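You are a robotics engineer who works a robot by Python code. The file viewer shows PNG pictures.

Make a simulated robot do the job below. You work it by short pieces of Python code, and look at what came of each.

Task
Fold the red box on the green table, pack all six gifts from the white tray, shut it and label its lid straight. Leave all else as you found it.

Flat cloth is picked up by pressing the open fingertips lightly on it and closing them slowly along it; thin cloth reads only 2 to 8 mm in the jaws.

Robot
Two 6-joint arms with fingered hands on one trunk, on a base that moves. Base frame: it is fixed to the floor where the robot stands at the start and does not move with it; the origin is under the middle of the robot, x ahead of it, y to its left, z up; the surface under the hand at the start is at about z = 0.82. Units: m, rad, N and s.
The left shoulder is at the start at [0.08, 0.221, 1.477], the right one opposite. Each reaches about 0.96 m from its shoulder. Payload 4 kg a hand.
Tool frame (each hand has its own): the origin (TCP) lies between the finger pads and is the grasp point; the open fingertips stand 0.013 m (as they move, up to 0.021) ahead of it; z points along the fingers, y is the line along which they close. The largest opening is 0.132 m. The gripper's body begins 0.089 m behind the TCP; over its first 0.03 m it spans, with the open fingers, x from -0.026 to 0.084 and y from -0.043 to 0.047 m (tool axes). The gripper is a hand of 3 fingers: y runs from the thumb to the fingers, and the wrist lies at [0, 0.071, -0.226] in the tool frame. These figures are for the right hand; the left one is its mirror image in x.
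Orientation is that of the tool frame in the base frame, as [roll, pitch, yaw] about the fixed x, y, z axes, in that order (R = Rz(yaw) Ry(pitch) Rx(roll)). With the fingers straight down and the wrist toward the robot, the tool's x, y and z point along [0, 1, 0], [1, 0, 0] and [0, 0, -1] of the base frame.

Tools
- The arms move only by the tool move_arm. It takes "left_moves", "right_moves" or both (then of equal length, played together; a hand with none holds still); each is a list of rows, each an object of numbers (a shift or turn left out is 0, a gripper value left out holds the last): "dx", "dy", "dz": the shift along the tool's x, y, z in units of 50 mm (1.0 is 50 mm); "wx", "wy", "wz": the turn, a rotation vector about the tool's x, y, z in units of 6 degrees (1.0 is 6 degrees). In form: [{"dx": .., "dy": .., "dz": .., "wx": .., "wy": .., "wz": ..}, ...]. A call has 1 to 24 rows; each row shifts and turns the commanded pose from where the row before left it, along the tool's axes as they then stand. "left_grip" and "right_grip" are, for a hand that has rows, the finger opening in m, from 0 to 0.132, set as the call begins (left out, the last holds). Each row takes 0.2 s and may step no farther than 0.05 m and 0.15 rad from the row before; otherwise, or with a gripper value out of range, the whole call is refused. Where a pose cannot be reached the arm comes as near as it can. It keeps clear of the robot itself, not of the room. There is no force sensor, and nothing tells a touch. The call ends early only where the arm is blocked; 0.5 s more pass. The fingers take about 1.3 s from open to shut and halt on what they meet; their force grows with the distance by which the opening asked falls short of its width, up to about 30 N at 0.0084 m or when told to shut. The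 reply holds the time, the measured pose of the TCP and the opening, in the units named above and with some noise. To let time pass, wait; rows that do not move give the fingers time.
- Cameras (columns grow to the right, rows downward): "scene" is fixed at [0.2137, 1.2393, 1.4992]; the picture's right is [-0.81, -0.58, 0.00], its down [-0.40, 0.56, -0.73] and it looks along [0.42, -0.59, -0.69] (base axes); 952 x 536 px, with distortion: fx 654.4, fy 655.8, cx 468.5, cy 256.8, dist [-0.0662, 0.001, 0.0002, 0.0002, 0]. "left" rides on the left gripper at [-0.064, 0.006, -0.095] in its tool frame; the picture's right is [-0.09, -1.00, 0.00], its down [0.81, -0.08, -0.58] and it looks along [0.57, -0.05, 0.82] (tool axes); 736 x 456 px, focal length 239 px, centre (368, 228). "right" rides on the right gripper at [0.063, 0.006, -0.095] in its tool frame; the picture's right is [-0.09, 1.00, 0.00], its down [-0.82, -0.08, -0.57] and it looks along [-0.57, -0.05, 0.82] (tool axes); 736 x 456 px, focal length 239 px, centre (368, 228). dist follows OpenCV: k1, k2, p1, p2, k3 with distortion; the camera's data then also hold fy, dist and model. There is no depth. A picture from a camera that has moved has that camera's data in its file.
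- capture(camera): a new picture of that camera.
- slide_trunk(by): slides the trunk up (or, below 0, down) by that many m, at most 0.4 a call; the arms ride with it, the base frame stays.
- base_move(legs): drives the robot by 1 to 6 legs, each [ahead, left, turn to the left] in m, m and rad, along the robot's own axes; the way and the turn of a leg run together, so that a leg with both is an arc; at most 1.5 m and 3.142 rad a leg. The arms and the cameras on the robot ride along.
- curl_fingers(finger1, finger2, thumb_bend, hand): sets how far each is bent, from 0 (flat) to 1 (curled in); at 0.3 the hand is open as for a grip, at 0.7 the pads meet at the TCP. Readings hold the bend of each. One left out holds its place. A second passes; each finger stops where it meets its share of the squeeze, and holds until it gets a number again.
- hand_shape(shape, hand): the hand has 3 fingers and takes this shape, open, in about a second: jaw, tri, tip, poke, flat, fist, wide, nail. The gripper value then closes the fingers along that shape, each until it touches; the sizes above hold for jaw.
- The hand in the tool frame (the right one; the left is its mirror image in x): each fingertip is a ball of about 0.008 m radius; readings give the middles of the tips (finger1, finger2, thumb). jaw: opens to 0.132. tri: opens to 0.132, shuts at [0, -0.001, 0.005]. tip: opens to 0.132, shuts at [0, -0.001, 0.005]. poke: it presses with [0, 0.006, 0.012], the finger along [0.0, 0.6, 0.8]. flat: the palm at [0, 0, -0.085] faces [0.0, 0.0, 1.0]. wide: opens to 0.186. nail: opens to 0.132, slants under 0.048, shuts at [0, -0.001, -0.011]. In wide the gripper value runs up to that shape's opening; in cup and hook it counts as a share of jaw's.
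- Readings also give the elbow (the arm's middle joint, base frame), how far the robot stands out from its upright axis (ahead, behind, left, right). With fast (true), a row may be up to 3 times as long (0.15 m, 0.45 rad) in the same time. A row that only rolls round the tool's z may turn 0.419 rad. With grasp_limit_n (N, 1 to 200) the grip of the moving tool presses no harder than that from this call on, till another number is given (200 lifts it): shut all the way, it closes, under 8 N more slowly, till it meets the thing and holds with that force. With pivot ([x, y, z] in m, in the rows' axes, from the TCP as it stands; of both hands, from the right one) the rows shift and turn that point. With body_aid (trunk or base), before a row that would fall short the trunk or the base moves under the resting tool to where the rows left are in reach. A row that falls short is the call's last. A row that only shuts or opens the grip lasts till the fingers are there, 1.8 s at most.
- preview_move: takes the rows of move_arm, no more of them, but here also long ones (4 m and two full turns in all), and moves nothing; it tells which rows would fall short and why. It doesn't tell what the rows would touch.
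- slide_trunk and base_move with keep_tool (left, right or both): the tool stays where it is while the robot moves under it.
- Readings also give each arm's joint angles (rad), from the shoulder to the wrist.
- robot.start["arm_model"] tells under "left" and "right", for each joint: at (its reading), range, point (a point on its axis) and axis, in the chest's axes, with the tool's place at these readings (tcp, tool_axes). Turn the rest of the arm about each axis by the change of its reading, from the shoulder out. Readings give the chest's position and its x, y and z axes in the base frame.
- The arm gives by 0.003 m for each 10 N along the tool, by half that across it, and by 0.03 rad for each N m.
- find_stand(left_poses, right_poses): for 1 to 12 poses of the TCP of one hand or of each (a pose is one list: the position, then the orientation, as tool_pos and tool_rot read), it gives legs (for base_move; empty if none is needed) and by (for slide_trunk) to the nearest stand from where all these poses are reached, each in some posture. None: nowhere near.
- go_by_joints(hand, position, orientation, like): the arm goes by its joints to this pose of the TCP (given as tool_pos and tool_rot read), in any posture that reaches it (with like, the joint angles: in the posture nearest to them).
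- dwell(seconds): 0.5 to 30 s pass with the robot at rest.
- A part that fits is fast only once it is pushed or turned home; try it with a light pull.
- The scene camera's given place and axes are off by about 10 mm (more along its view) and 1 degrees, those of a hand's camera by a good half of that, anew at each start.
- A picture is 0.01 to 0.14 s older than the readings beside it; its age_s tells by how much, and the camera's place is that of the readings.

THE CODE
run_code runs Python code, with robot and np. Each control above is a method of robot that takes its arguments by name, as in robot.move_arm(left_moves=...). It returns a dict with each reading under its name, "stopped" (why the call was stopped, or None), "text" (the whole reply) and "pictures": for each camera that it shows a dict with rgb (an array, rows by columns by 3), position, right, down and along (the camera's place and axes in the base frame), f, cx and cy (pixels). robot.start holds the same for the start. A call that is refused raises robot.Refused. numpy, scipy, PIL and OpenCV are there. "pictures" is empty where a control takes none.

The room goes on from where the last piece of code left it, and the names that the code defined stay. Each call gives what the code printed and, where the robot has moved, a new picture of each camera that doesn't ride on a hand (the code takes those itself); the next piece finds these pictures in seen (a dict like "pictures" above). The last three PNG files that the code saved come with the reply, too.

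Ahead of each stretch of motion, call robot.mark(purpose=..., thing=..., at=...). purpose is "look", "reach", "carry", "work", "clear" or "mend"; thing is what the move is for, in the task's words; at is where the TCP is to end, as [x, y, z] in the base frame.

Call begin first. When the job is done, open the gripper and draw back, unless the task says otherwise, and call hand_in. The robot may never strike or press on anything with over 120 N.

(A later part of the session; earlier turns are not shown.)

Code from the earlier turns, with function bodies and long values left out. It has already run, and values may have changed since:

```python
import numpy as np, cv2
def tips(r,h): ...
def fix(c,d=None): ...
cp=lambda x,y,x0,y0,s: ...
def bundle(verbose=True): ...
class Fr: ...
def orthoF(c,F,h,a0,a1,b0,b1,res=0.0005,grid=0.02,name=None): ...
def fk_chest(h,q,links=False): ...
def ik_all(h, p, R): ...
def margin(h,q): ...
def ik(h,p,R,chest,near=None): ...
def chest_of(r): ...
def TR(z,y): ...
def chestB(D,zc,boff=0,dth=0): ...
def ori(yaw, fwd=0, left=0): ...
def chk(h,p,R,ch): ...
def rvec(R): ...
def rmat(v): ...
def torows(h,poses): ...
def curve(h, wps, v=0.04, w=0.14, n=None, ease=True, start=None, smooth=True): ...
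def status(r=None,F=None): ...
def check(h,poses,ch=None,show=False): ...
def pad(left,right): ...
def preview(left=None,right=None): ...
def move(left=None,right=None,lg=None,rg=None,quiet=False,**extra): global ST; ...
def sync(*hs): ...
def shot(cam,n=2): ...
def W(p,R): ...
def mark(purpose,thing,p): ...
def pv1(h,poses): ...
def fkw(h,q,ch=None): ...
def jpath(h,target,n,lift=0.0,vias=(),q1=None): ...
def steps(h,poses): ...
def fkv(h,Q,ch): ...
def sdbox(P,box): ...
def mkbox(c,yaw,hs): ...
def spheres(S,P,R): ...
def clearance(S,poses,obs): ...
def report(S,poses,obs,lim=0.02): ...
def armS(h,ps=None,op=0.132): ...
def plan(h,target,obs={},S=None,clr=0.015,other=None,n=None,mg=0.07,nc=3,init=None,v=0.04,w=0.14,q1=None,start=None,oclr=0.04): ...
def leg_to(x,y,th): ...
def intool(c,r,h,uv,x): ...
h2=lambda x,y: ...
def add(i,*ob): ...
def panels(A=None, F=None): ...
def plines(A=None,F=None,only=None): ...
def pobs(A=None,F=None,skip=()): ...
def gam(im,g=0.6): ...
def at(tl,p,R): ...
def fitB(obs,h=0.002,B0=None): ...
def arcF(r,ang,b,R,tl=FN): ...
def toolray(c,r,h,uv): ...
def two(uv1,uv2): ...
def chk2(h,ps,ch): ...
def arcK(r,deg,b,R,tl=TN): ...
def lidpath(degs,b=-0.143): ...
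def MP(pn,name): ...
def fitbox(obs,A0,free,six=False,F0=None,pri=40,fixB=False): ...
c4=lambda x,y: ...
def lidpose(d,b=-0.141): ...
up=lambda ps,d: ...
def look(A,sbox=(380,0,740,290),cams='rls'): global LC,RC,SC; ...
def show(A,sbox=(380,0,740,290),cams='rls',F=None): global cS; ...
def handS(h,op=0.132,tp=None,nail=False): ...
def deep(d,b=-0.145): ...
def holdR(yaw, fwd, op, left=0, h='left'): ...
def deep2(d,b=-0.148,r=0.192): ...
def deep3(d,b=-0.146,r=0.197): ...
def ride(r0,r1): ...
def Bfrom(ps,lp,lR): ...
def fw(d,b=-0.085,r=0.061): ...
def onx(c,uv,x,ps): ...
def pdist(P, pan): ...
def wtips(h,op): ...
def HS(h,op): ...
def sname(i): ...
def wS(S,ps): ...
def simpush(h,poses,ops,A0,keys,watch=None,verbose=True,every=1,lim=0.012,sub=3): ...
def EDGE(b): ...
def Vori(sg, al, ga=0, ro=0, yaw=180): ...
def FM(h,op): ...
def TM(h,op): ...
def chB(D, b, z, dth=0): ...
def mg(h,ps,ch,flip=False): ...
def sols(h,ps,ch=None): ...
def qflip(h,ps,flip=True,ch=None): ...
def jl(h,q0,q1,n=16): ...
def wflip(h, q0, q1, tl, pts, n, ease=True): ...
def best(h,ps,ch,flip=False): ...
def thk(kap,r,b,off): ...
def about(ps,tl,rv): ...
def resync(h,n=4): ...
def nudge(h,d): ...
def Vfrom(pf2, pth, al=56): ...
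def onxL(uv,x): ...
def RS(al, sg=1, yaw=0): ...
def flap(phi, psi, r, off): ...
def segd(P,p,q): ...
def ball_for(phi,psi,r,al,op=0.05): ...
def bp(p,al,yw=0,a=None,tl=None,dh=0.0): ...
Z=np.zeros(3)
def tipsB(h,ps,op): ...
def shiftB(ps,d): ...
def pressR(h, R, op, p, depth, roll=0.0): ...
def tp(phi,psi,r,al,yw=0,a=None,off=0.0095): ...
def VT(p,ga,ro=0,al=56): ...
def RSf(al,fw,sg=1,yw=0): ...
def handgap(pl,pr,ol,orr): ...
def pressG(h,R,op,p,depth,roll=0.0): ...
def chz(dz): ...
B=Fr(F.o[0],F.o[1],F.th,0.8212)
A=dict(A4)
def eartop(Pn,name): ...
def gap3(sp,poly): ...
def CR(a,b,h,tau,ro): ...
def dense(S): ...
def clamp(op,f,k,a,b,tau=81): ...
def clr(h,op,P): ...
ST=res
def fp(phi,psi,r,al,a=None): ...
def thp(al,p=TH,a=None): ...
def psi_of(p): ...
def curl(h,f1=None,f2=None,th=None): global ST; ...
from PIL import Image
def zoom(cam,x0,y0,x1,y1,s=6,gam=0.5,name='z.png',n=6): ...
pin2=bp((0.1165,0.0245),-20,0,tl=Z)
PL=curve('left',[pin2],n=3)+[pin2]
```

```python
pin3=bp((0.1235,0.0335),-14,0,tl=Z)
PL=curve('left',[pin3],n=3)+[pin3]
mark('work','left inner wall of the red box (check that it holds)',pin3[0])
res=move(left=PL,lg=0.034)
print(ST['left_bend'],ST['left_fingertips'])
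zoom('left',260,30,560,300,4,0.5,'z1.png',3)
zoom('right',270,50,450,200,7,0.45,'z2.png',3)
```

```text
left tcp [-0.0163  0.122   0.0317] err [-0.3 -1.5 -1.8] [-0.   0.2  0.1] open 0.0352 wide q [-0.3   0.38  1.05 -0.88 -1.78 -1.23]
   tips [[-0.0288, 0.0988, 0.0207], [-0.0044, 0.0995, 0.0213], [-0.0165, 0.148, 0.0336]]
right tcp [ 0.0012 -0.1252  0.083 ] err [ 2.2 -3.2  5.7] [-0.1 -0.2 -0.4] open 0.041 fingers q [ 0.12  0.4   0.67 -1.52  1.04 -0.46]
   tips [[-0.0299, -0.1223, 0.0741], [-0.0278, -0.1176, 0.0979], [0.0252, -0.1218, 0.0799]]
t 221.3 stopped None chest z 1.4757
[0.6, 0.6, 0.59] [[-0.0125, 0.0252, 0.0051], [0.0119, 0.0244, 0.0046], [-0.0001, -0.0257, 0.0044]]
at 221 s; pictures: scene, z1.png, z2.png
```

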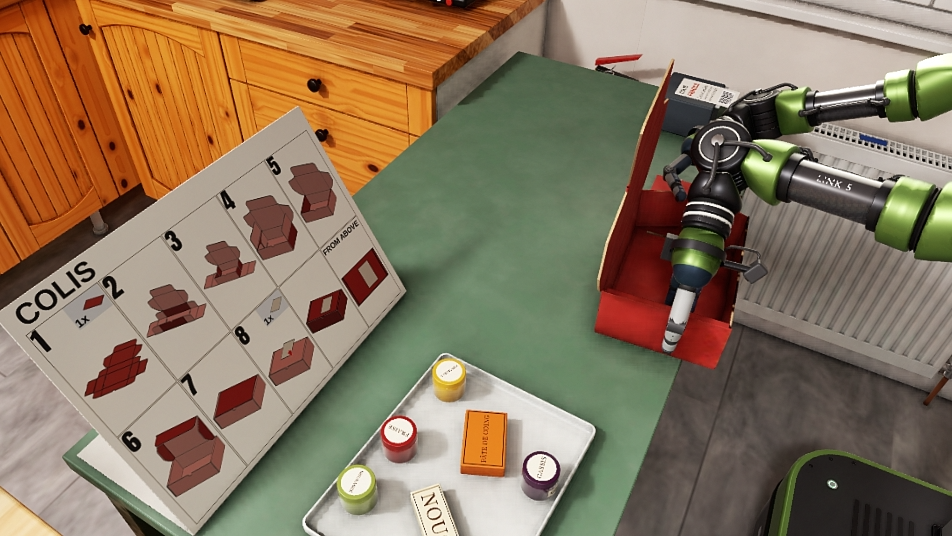

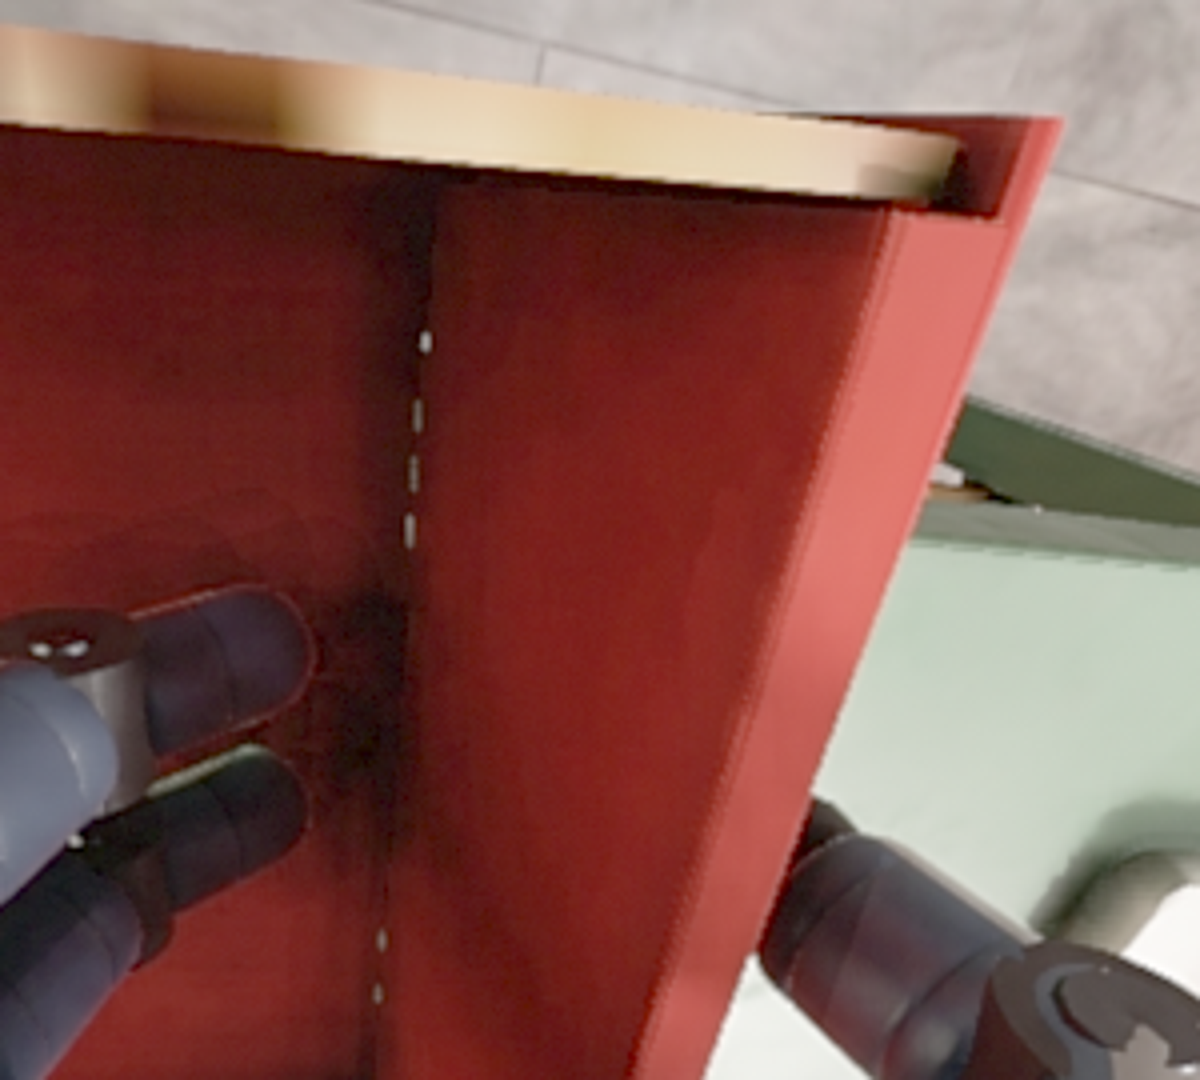

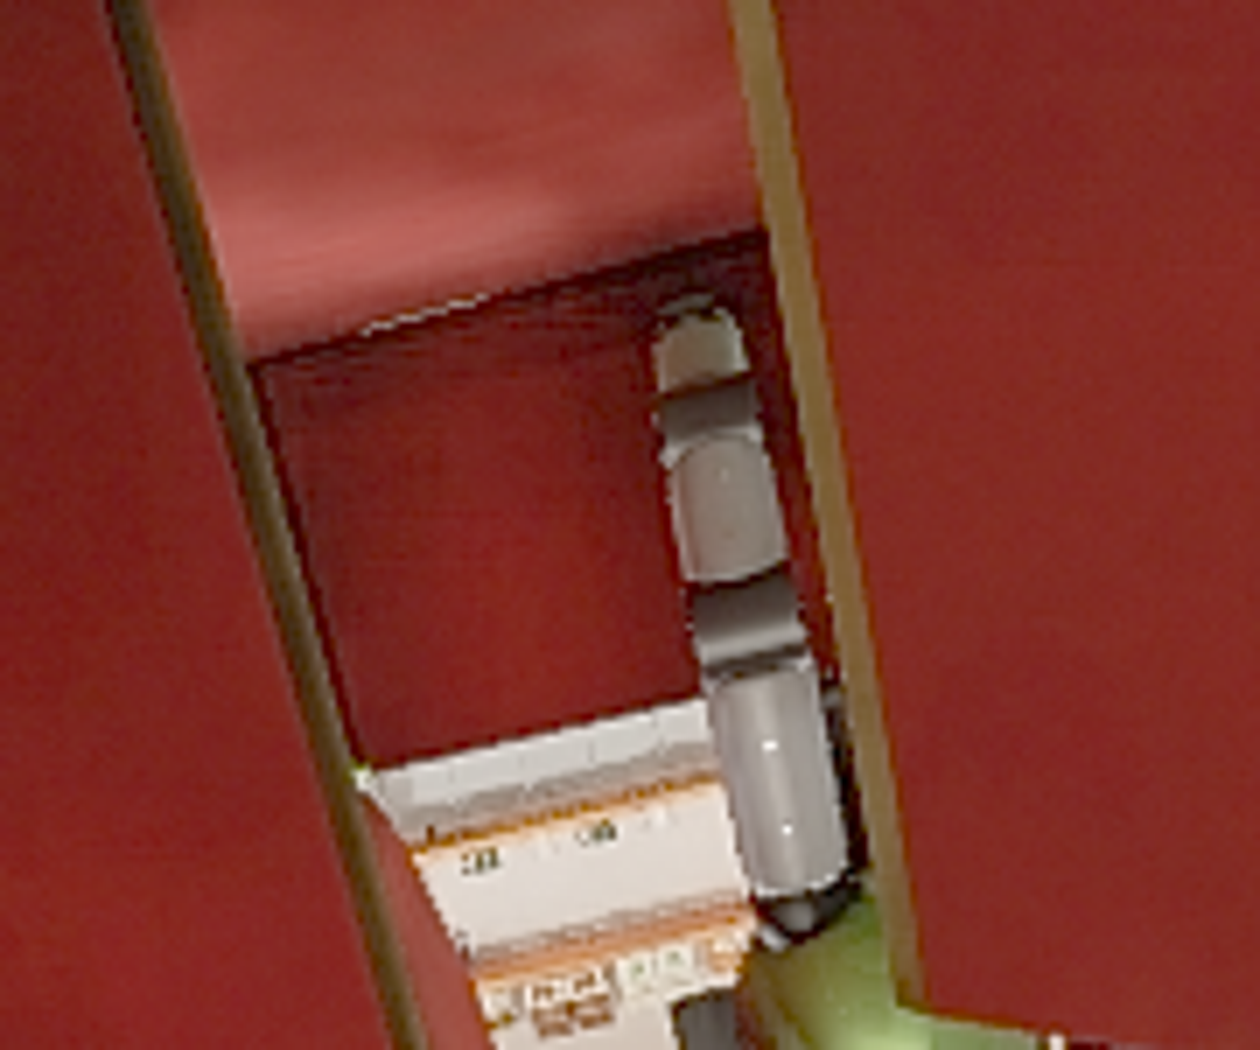

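```python
B0=B
o=B.w([0,0.006,0]); B=Fr(o[0],o[1],B.th,0.8212)
A.update({'sl':88,'tl':90,'il':90,'efl':90,'ekl':90,'f':90,'k':88,'efr':64,'ekr':64})
look(A,(540,40,920,400),'rls')
```

```text
at 221 s; pictures: r.png, l.png, s.png
```

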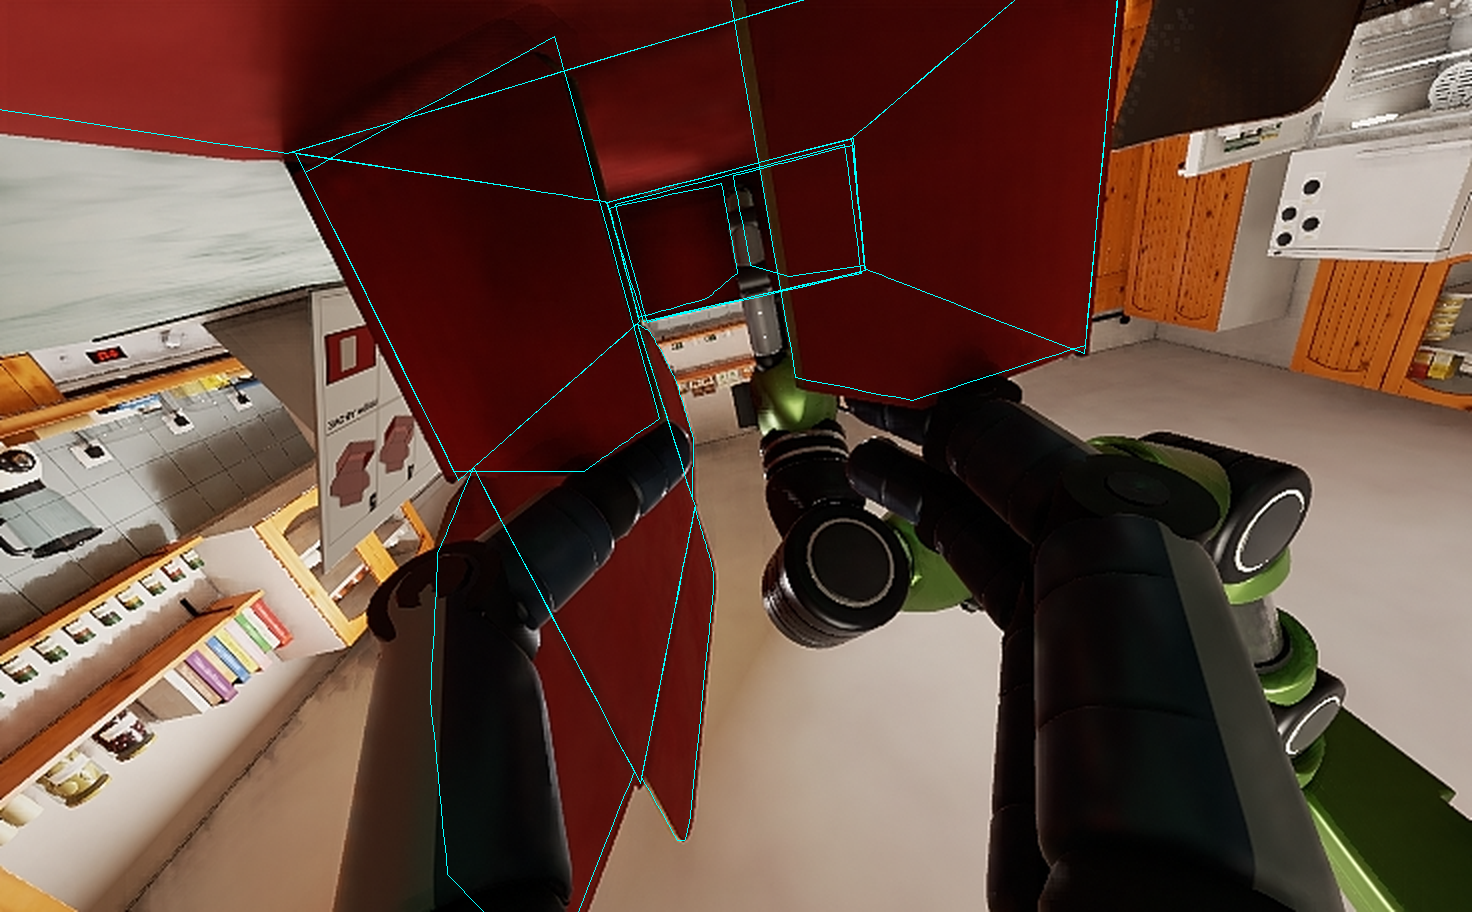

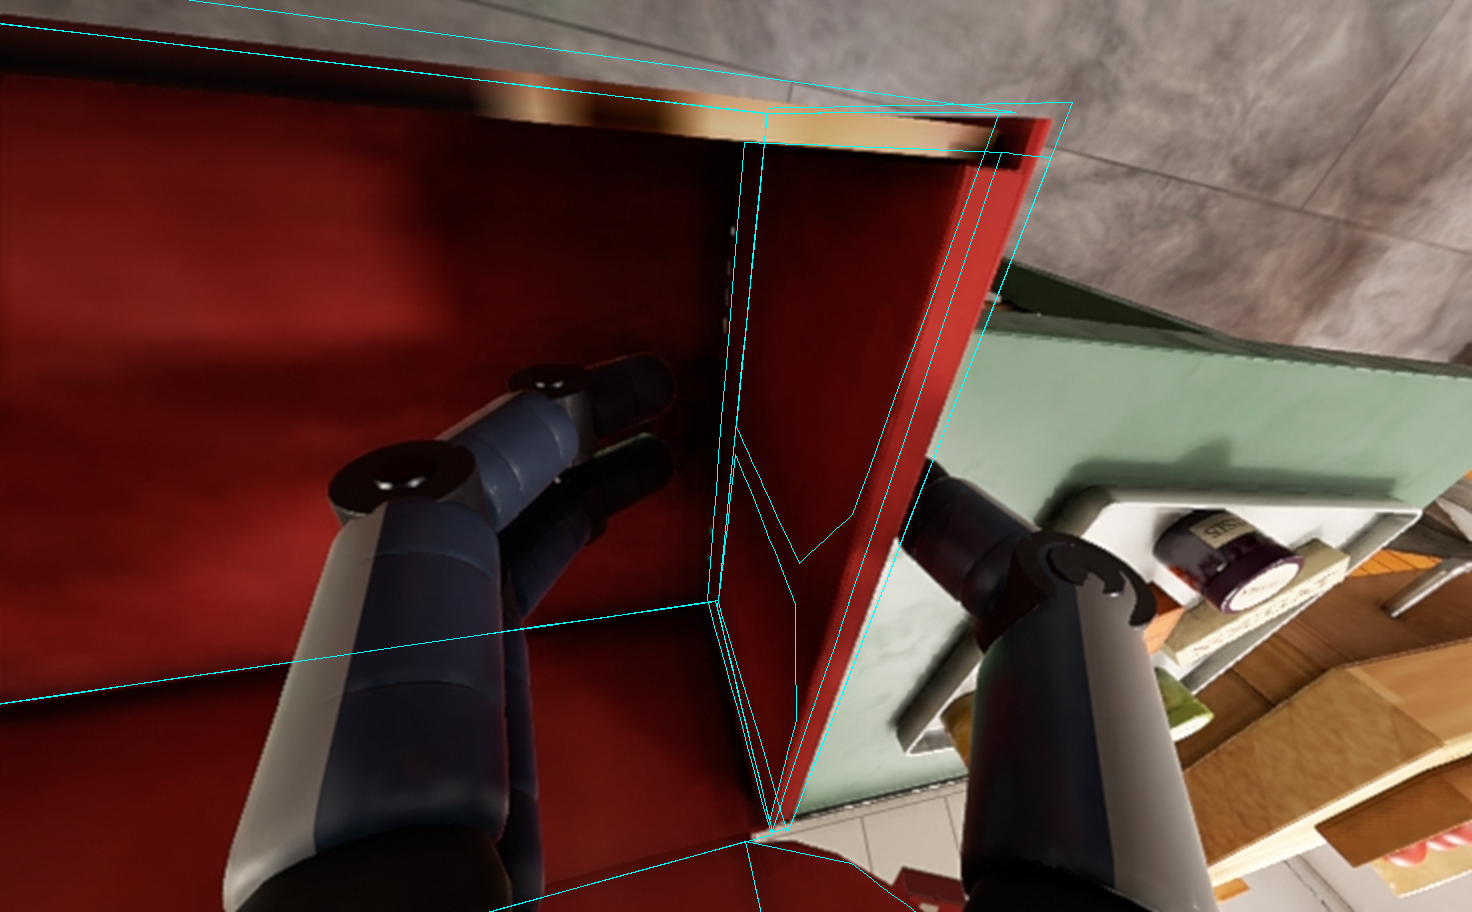

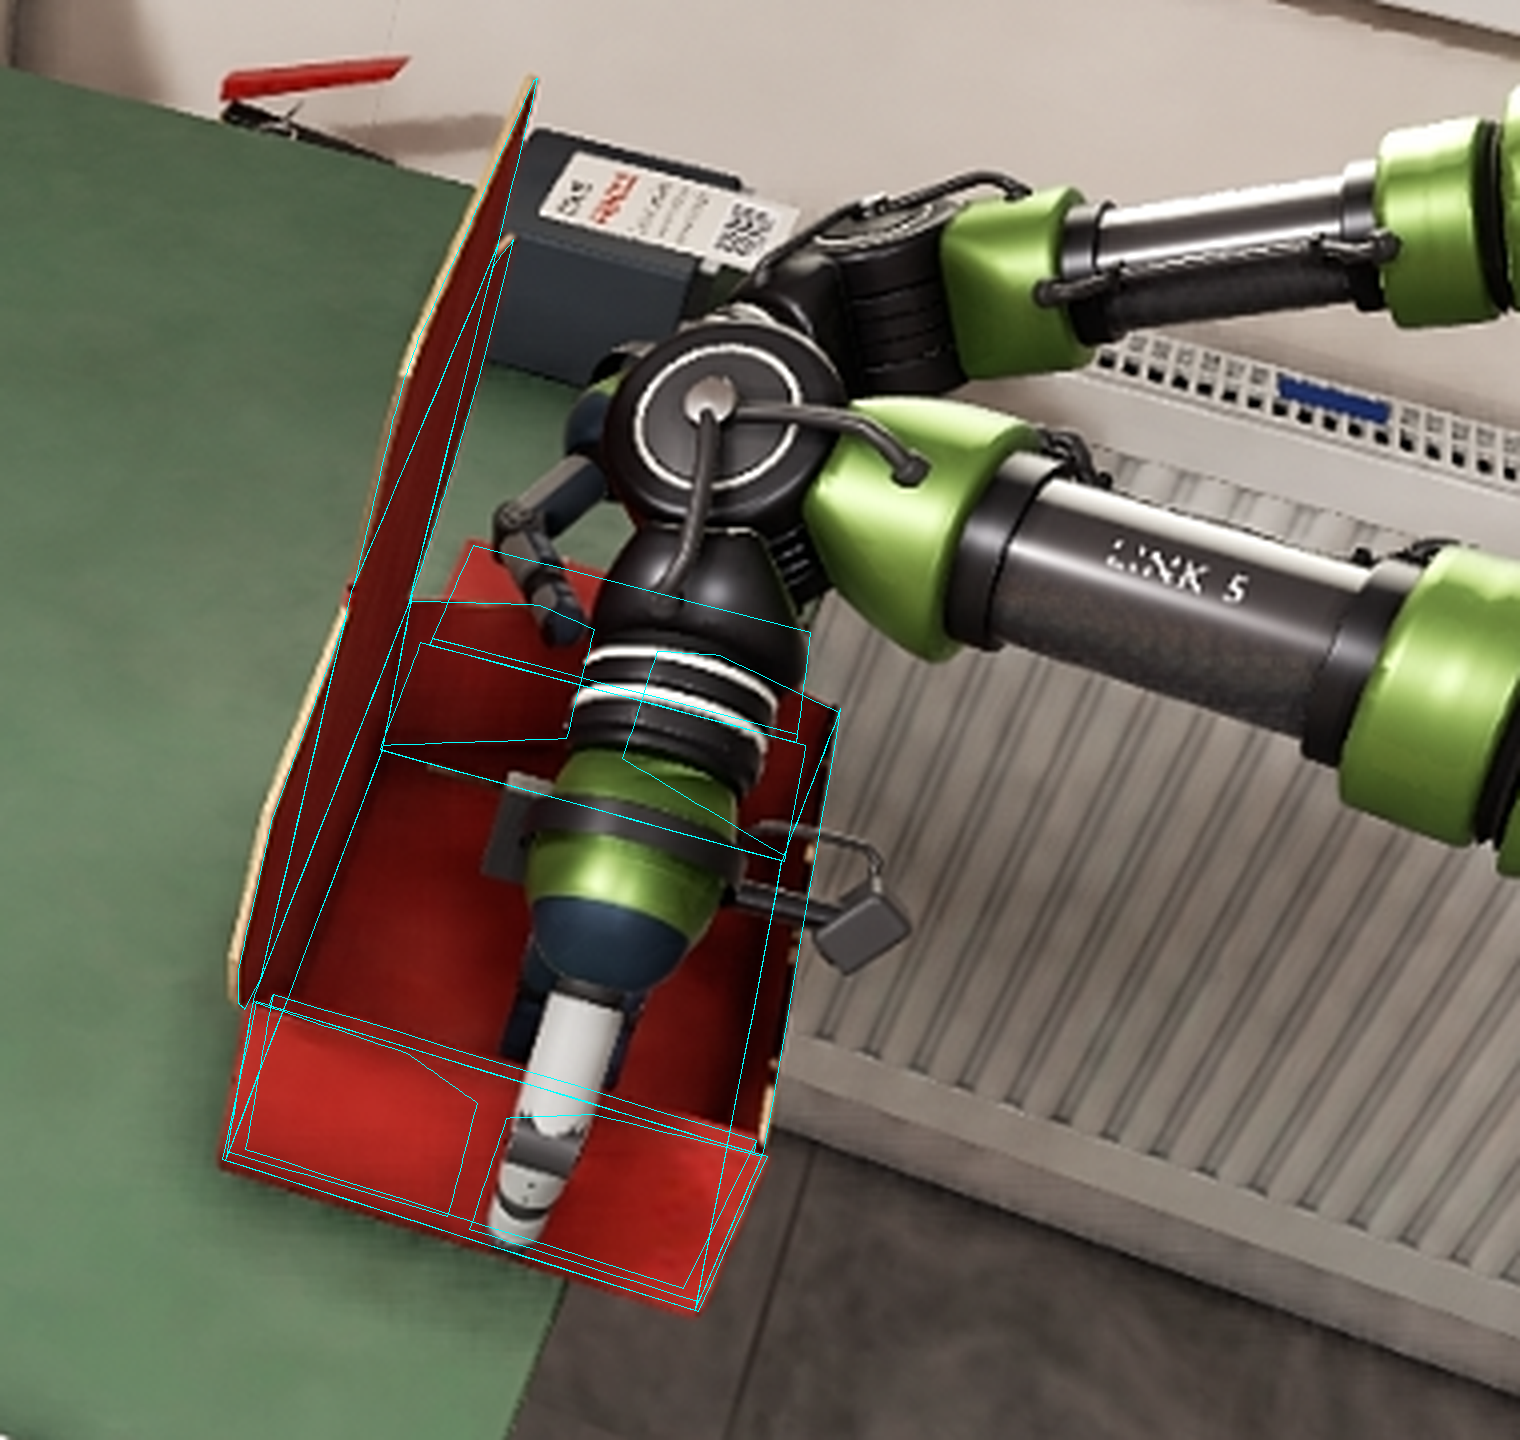

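```python
A.update({'sl':90,'f':86,'k':85,'efr':70,'ekr':72})
B1=B
def rotB(Bx,piv,deg):
    P=Bx.w([piv[0],piv[1],0]); Rz=rmat(np.array([0,0,np.radians(deg)])); o=P+Rz@(Bx.o-P); return Fr(o[0],o[1],Bx.th+np.radians(deg),0.8212)
pinA=bp((0.1215,0.036),-5,0,tl=Z)
PL1=curve('left',[pinA],n=3)+[pinA]
PR1=curve('right',[CR(0,-0.130,0.100,80,6),CR(-0.002,-0.160,0.102,74,3)],n=4)
B=rotB(B1,(-0.016,0.1215),-9.0); B2=B
print([ (b,round(float(EDGE(b)),4)) for b in (-0.41,-0.29,-0.2,-0.12,0,0.13)])
for p in [(0.463,0.066,0.893),(0.4305,0.041,0.896),(0.565,0.078,0.893)]: print(np.round(B.l(np.array(p)),3))
pinB=bp((0.1215,0.036),-5,0,tl=Z); pinC=bp((0.1215,0.031),-5,0,tl=Z)
wr=[CR(0.012,-0.182,0.085,62,1),CR(0.0,-0.178,0.042,50,0),CR(0.0,-0.15,0.036,48,0),CR(0.0,-0.11,0.035,47,0),CR(0.0,-0.071,0.035,46,0)]
PR2=curve('right',wr,v=0.02,start=PR1[-1]); n=len(PR2)
PL2=curve('left',[pinB],n=5,start=pinA)+curve('left',[pinC],n=2,start=pinB); PL2+=[pinC]*(n-7)
check('right',PR1+PR2); check('left',PL1+PL2)
r=simpush('right',PR2,[0.06]*n,A,['efr','ekr'],every=1,lim=0.008)
r=simpush('right',[PR2[-1]]*4,[0.07,0.085,0.10,0.11],dict(A,efr=140,ekr=140),['efr','ekr'],every=1,lim=0.008)
print([int(1000*handgap(l,r,0.01,0.06)) for l,r in zip(PL2,PR2)])
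B=B1
```

```text
[(-0.41, -0.0015), (-0.29, -0.0104), (-0.2, -0.0171), (-0.12, -0.023), (0, -0.0319), (0.13, -0.0416)]
[ 0.107 -0.434  0.072]
[ 0.073 -0.457  0.075]
[ 0.21  -0.428  0.072]
right 16 rows; margins [0.69 0.82 0.89 0.91 0.97 1.01 0.93 0.85 0.79 0.7  0.66 0.62 0.57 0.52 0.47 0.44] max dq 0.15 end q [-0.18  0.08  1.34 -2.42  0.58  0.13]
left 16 rows; margins [0.24 0.25 0.27 0.27 0.28 0.3  0.32 0.34 0.36 0.36 0.37 0.37 0.37 0.37 0.37 0.37] max dq 0.04 end q [-0.23  0.29  1.24 -0.78 -1.64 -1.43]
Traceback (most recent call last):
  File "code173", line 16, in <module>
    r=simpush('right',PR2,[0.06]*n,A,['efr','ekr'],every=1,lim=0.008)
  File "code65", line 37, in simpush
    d,q=pdist(P,panels(A1)[nm]); m=d.argmin()
        ~~~~~^^^^^^^^^^^^^^^^^^
  File "code65", line 6, in pdist
    o,R=pan[1]; V=pan[2]; q=(P[:,:3]-o)@R; z=q[:,2]+TH/2; xy=q[:,:2]
                                                    ~~^~
TypeError: unsupported operand type(s) for /: 'tuple' and 'int'
at 221 s; pictures: none, as the robot has not moved
```

```python
TH=0.003
B=B2
r=simpush('right',PR2,[0.06]*n,A,['efr','ekr'],every=1,lim=0.008)
r=simpush('right',[PR2[-1]]*4,[0.07,0.085,0.10,0.11],dict(A,efr=140,ekr=140),['efr','ekr'],every=1,lim=0.008)
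print([int(1000*handgap(l,r,0.01,0.06)) for l,r in zip(PL2,PR2)])
B=B1
```

```text
0 {'efr': 70, 'ekr': 72} {} ['dr:th@18 3']
1 {'efr': 70, 'ekr': 72} {} []
2 {'efr': 70, 'ekr': 72} {} []
3 {'efr': 70, 'ekr': 72} {} []
4 {'efr': 70, 'ekr': 72} {} []
5 {'efr': 70, 'ekr': 72} {} []
6 {'efr': 80, 'ekr': 72} {'efr': ('f2@0', [49, -37, -9])} ['ekr:th@0 2']
7 {'efr': 102, 'ekr': 91} {'efr': ('f2@0', [45, -36, -9]), 'ekr': ('th@0', [45, 27, -9])} []
8 {'efr': 123, 'ekr': 114} {'efr': ('f2@0', [48, -36, -9]), 'ekr': ('th@0', [44, 27, -9])} []
9 {'efr': 138, 'ekr': 132} {'efr': ('f2@0', [57, -36, -9]), 'ekr': ('th@0', [51, 27, -9])} []
10 {'efr': 148, 'ekr': 146} {'efr': ('f2@0', [70, -36, -9]), 'ekr': ('th@33', [41, 44, -10])} []
11 {'efr': 153, 'ekr': 152} {'efr': ('f2@33', [57, -54, -10]), 'ekr': ('th@33', [48, 44, -10])} []
0 {'efr': 156, 'ekr': 156} {'efr': ('f2@33', [54, -54, -10]), 'ekr': ('th@33', [45, 45, -10])} []
1 {'efr': 161, 'ekr': 162} {'efr': ('f2@0', [70, -36, -9]), 'ekr': ('th@33', [41, 46, -10])} []
2 {'efr': 167, 'ekr': 167} {'efr': ('f2@0', [67, -37, -9]), 'ekr': ('th@33', [38, 47, -10])} []
3 {'efr': 171, 'ekr': 170} {'efr': ('f2@0', [65, -37, -9]), 'ekr': ('th@0', [56, 29, -9])} []
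[183, 194, 205, 215, 226, 222, 205, 187, 169, 151, 133, 124]
at 221 s; pictures: none, as the robot has not moved
```

```python
B=B1
mark('reach','red box (take its left wall)',pinA[0])
move(left=PL1,right=PR1,lg=0.0,rg=0.06)
B=B2
mark('carry','red box (turn it so the right flap overhangs)',pinB[0])
move(left=PL2[:6],right=PR2[:6])
look(A,(540,40,920,400),'rs')
```

```text
left tcp [-0.0158  0.1222  0.0337] err [ 0.2  0.7 -2.3] [0.  0.1 0. ] open 0.008 wide q [-0.22  0.32  1.2  -0.75 -1.74 -1.32]
   tips [[-0.0284, 0.1138, 0.0293], [-0.0048, 0.1139, 0.0281], [-0.0158, 0.1343, 0.0314]]
right tcp [-0.0015 -0.1611  0.1029] err [ 0.5 -1.1  0.9] [-0.1  0.2 -0.2] open 0.0593 wide q [ 0.18  0.3   0.96 -1.69  1.06 -0.36]
   tips [[-0.0404, -0.1594, 0.0923], [-0.0384, -0.152, 0.1155], [0.0375, -0.1572, 0.1001]]
t 223.4 stopped None chest z 1.4774
left tcp [-0.0168  0.1219  0.0325] err [-0.8  0.4 -1. ] [-0.3  0.4  0.4] open 0.008 wide q [-0.23  0.28  1.24 -0.77 -1.65 -1.43]
   tips [[-0.0293, 0.1135, 0.0282], [-0.0047, 0.1142, 0.028], [-0.0168, 0.1341, 0.0301]]
right tcp [-0.001  -0.172   0.0396] err [-0.7 -0.9  0.7] [-0.   0.   0.1] open 0.0595 wide q [ 0.1   0.04  1.37 -2.15  0.78 -0.2 ]
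   tips [[-0.0392, -0.176, 0.0274], [-0.0385, -0.1595, 0.0454], [0.0381, -0.1686, 0.0374]]
t 225.3 stopped None chest z 1.4764
at 225 s; pictures: scene, r.png, s.png
```

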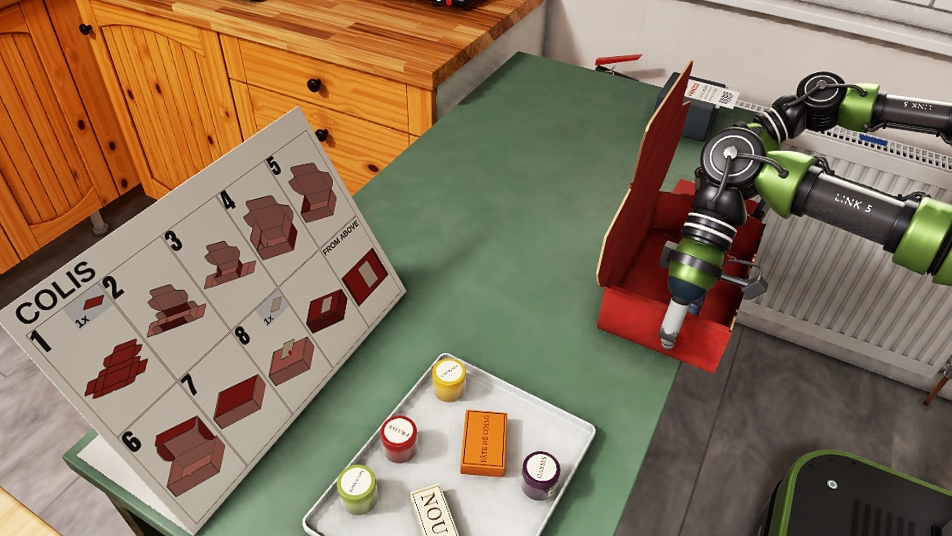

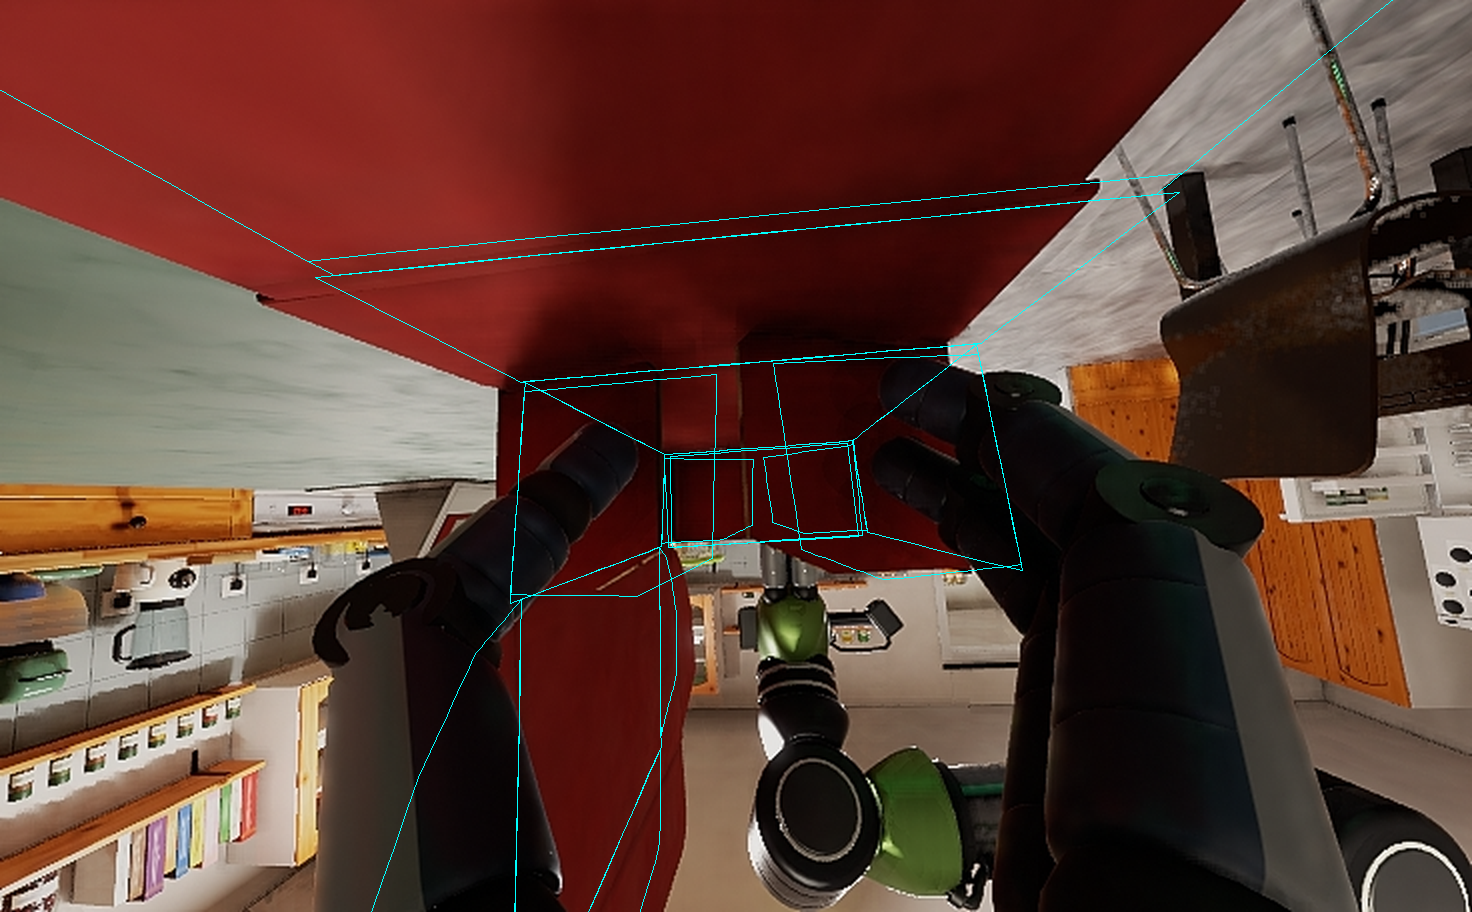

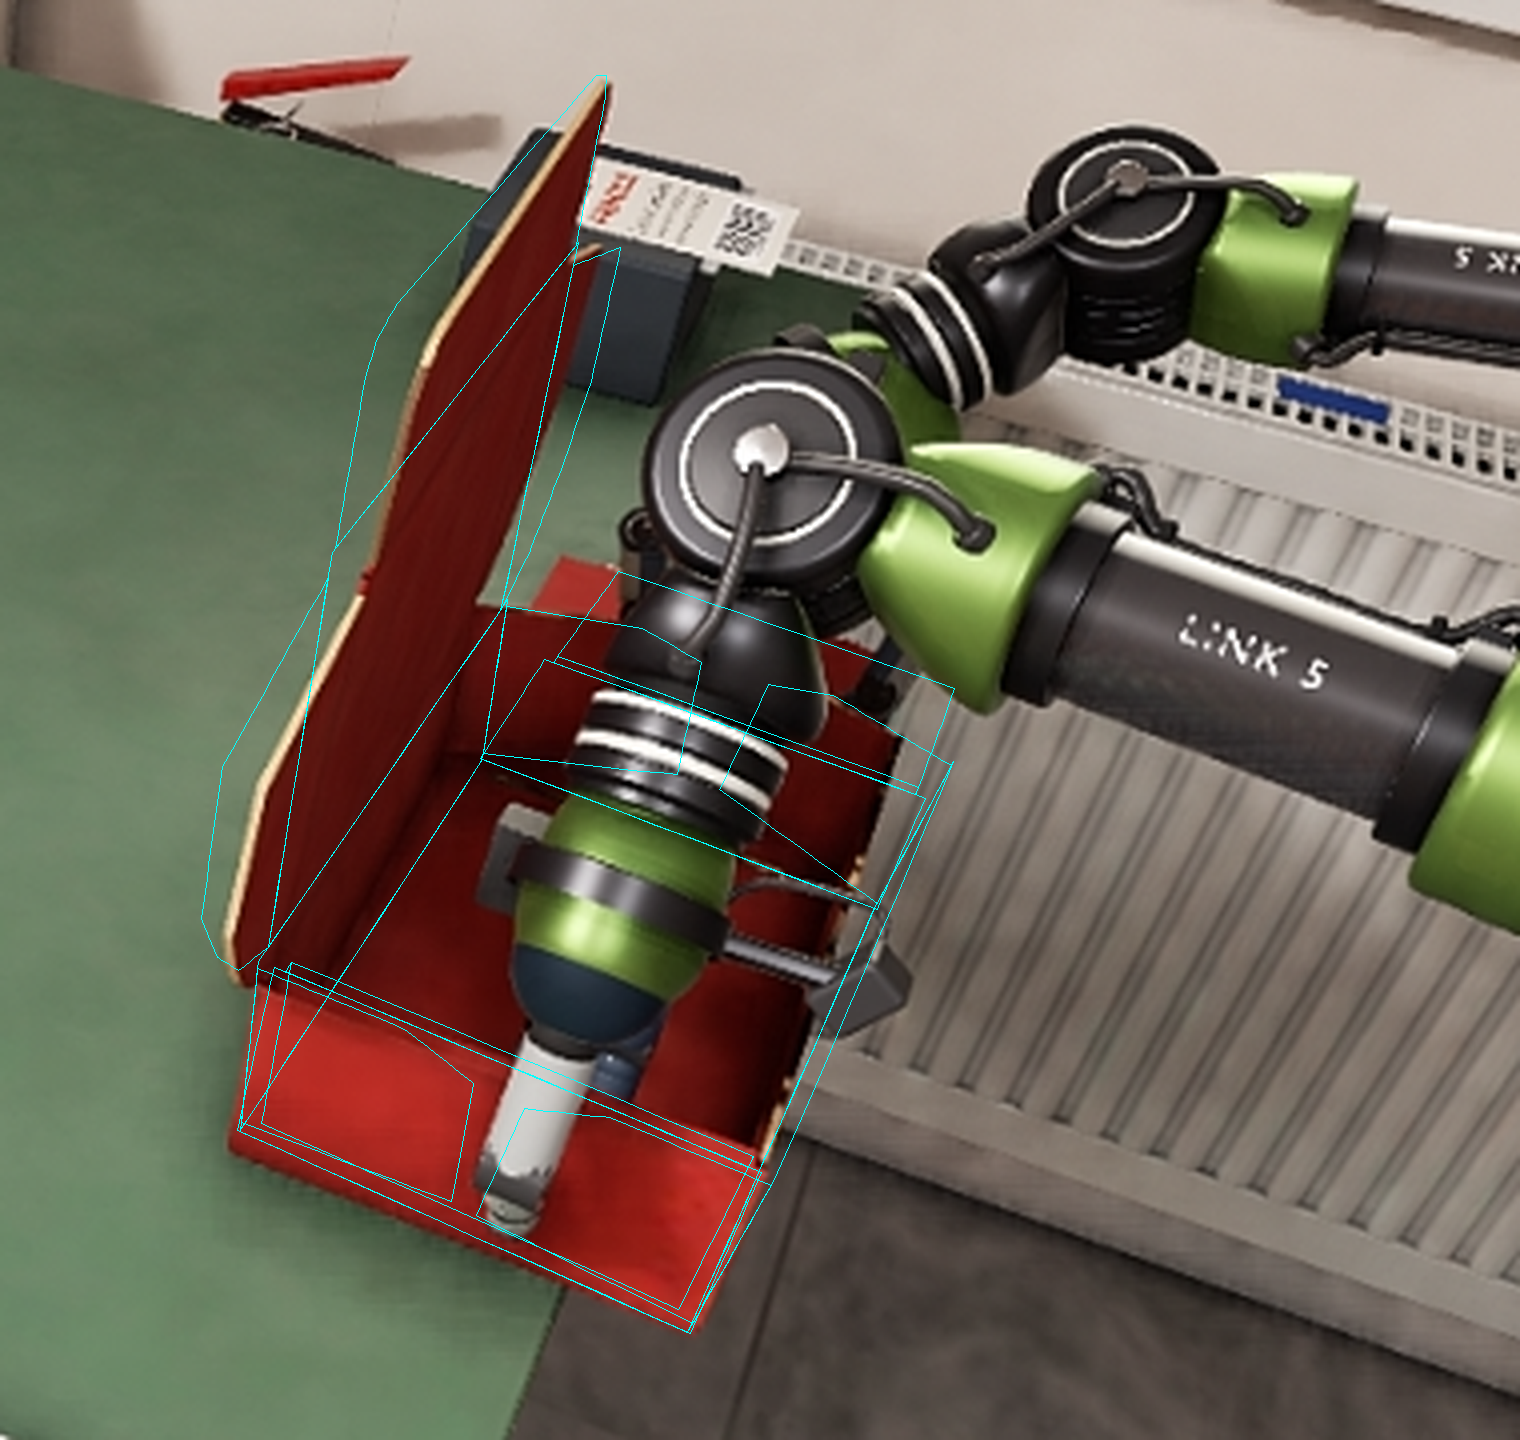

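```python
import inspect
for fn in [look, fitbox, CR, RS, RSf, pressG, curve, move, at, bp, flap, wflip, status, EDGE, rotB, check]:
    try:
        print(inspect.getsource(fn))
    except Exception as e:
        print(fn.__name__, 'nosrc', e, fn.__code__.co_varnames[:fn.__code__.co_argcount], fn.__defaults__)
print(A)
status()
look(A,(540,40,920,400))
```

```text
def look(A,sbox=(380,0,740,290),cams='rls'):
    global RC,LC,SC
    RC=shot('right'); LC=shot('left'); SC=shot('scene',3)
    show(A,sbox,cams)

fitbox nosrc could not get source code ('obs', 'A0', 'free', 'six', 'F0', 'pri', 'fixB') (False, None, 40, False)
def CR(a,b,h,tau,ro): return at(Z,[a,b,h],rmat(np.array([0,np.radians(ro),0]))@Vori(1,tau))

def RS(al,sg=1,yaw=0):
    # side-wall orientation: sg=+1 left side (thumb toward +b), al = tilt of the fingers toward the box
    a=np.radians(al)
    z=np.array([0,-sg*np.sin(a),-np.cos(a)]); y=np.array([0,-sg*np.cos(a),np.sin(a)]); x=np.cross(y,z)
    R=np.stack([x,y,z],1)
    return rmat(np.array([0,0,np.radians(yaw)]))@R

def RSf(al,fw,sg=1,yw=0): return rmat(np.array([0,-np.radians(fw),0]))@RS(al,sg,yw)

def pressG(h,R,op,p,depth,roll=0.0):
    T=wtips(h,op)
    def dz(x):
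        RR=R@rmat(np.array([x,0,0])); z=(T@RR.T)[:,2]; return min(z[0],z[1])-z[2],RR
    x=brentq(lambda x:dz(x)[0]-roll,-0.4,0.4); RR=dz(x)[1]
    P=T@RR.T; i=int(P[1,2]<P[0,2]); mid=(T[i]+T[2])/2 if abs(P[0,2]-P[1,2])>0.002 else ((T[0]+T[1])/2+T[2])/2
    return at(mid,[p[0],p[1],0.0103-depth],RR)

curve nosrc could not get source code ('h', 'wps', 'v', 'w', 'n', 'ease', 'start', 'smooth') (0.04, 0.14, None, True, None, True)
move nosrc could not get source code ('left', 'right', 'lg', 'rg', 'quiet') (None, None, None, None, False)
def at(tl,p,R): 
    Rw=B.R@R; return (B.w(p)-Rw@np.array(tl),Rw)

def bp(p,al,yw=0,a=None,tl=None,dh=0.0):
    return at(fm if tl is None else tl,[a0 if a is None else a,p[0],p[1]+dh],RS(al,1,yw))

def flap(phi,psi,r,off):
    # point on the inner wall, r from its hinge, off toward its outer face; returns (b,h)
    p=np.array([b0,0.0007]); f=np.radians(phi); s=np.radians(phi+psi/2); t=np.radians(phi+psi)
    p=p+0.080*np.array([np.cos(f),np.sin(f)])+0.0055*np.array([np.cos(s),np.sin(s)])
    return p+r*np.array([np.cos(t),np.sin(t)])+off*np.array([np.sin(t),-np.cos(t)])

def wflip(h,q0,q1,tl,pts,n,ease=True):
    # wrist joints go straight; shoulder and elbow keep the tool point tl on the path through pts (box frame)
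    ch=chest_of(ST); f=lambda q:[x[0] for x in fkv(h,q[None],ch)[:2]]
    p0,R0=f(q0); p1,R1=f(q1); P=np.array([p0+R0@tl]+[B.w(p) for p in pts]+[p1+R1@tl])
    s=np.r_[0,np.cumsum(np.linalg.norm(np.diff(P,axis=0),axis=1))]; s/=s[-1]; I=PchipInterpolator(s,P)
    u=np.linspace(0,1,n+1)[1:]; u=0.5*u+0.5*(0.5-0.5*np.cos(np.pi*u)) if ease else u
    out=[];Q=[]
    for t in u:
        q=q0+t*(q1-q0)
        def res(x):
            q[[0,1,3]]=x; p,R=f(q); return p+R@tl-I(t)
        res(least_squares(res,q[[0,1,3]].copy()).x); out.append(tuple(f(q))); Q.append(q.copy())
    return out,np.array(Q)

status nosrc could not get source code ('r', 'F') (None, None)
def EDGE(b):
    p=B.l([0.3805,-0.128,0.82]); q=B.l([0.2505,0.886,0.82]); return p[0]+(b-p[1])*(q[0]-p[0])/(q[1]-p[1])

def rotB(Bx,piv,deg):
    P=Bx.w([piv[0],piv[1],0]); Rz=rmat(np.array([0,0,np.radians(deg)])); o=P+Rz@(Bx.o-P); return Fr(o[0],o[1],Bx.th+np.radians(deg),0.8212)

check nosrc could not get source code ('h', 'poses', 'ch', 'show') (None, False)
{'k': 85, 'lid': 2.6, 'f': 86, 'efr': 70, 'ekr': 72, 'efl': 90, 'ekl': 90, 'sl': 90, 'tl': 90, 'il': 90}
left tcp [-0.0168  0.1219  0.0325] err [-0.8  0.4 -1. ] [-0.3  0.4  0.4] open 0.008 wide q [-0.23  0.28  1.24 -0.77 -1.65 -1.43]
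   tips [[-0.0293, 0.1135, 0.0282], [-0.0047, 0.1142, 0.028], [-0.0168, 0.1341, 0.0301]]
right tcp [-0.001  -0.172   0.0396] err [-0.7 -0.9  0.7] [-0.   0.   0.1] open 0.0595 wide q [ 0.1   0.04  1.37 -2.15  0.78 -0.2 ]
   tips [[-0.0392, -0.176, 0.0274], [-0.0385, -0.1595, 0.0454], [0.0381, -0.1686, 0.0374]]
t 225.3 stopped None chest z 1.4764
at 225 s; pictures: r.png, l.png, s.png
```

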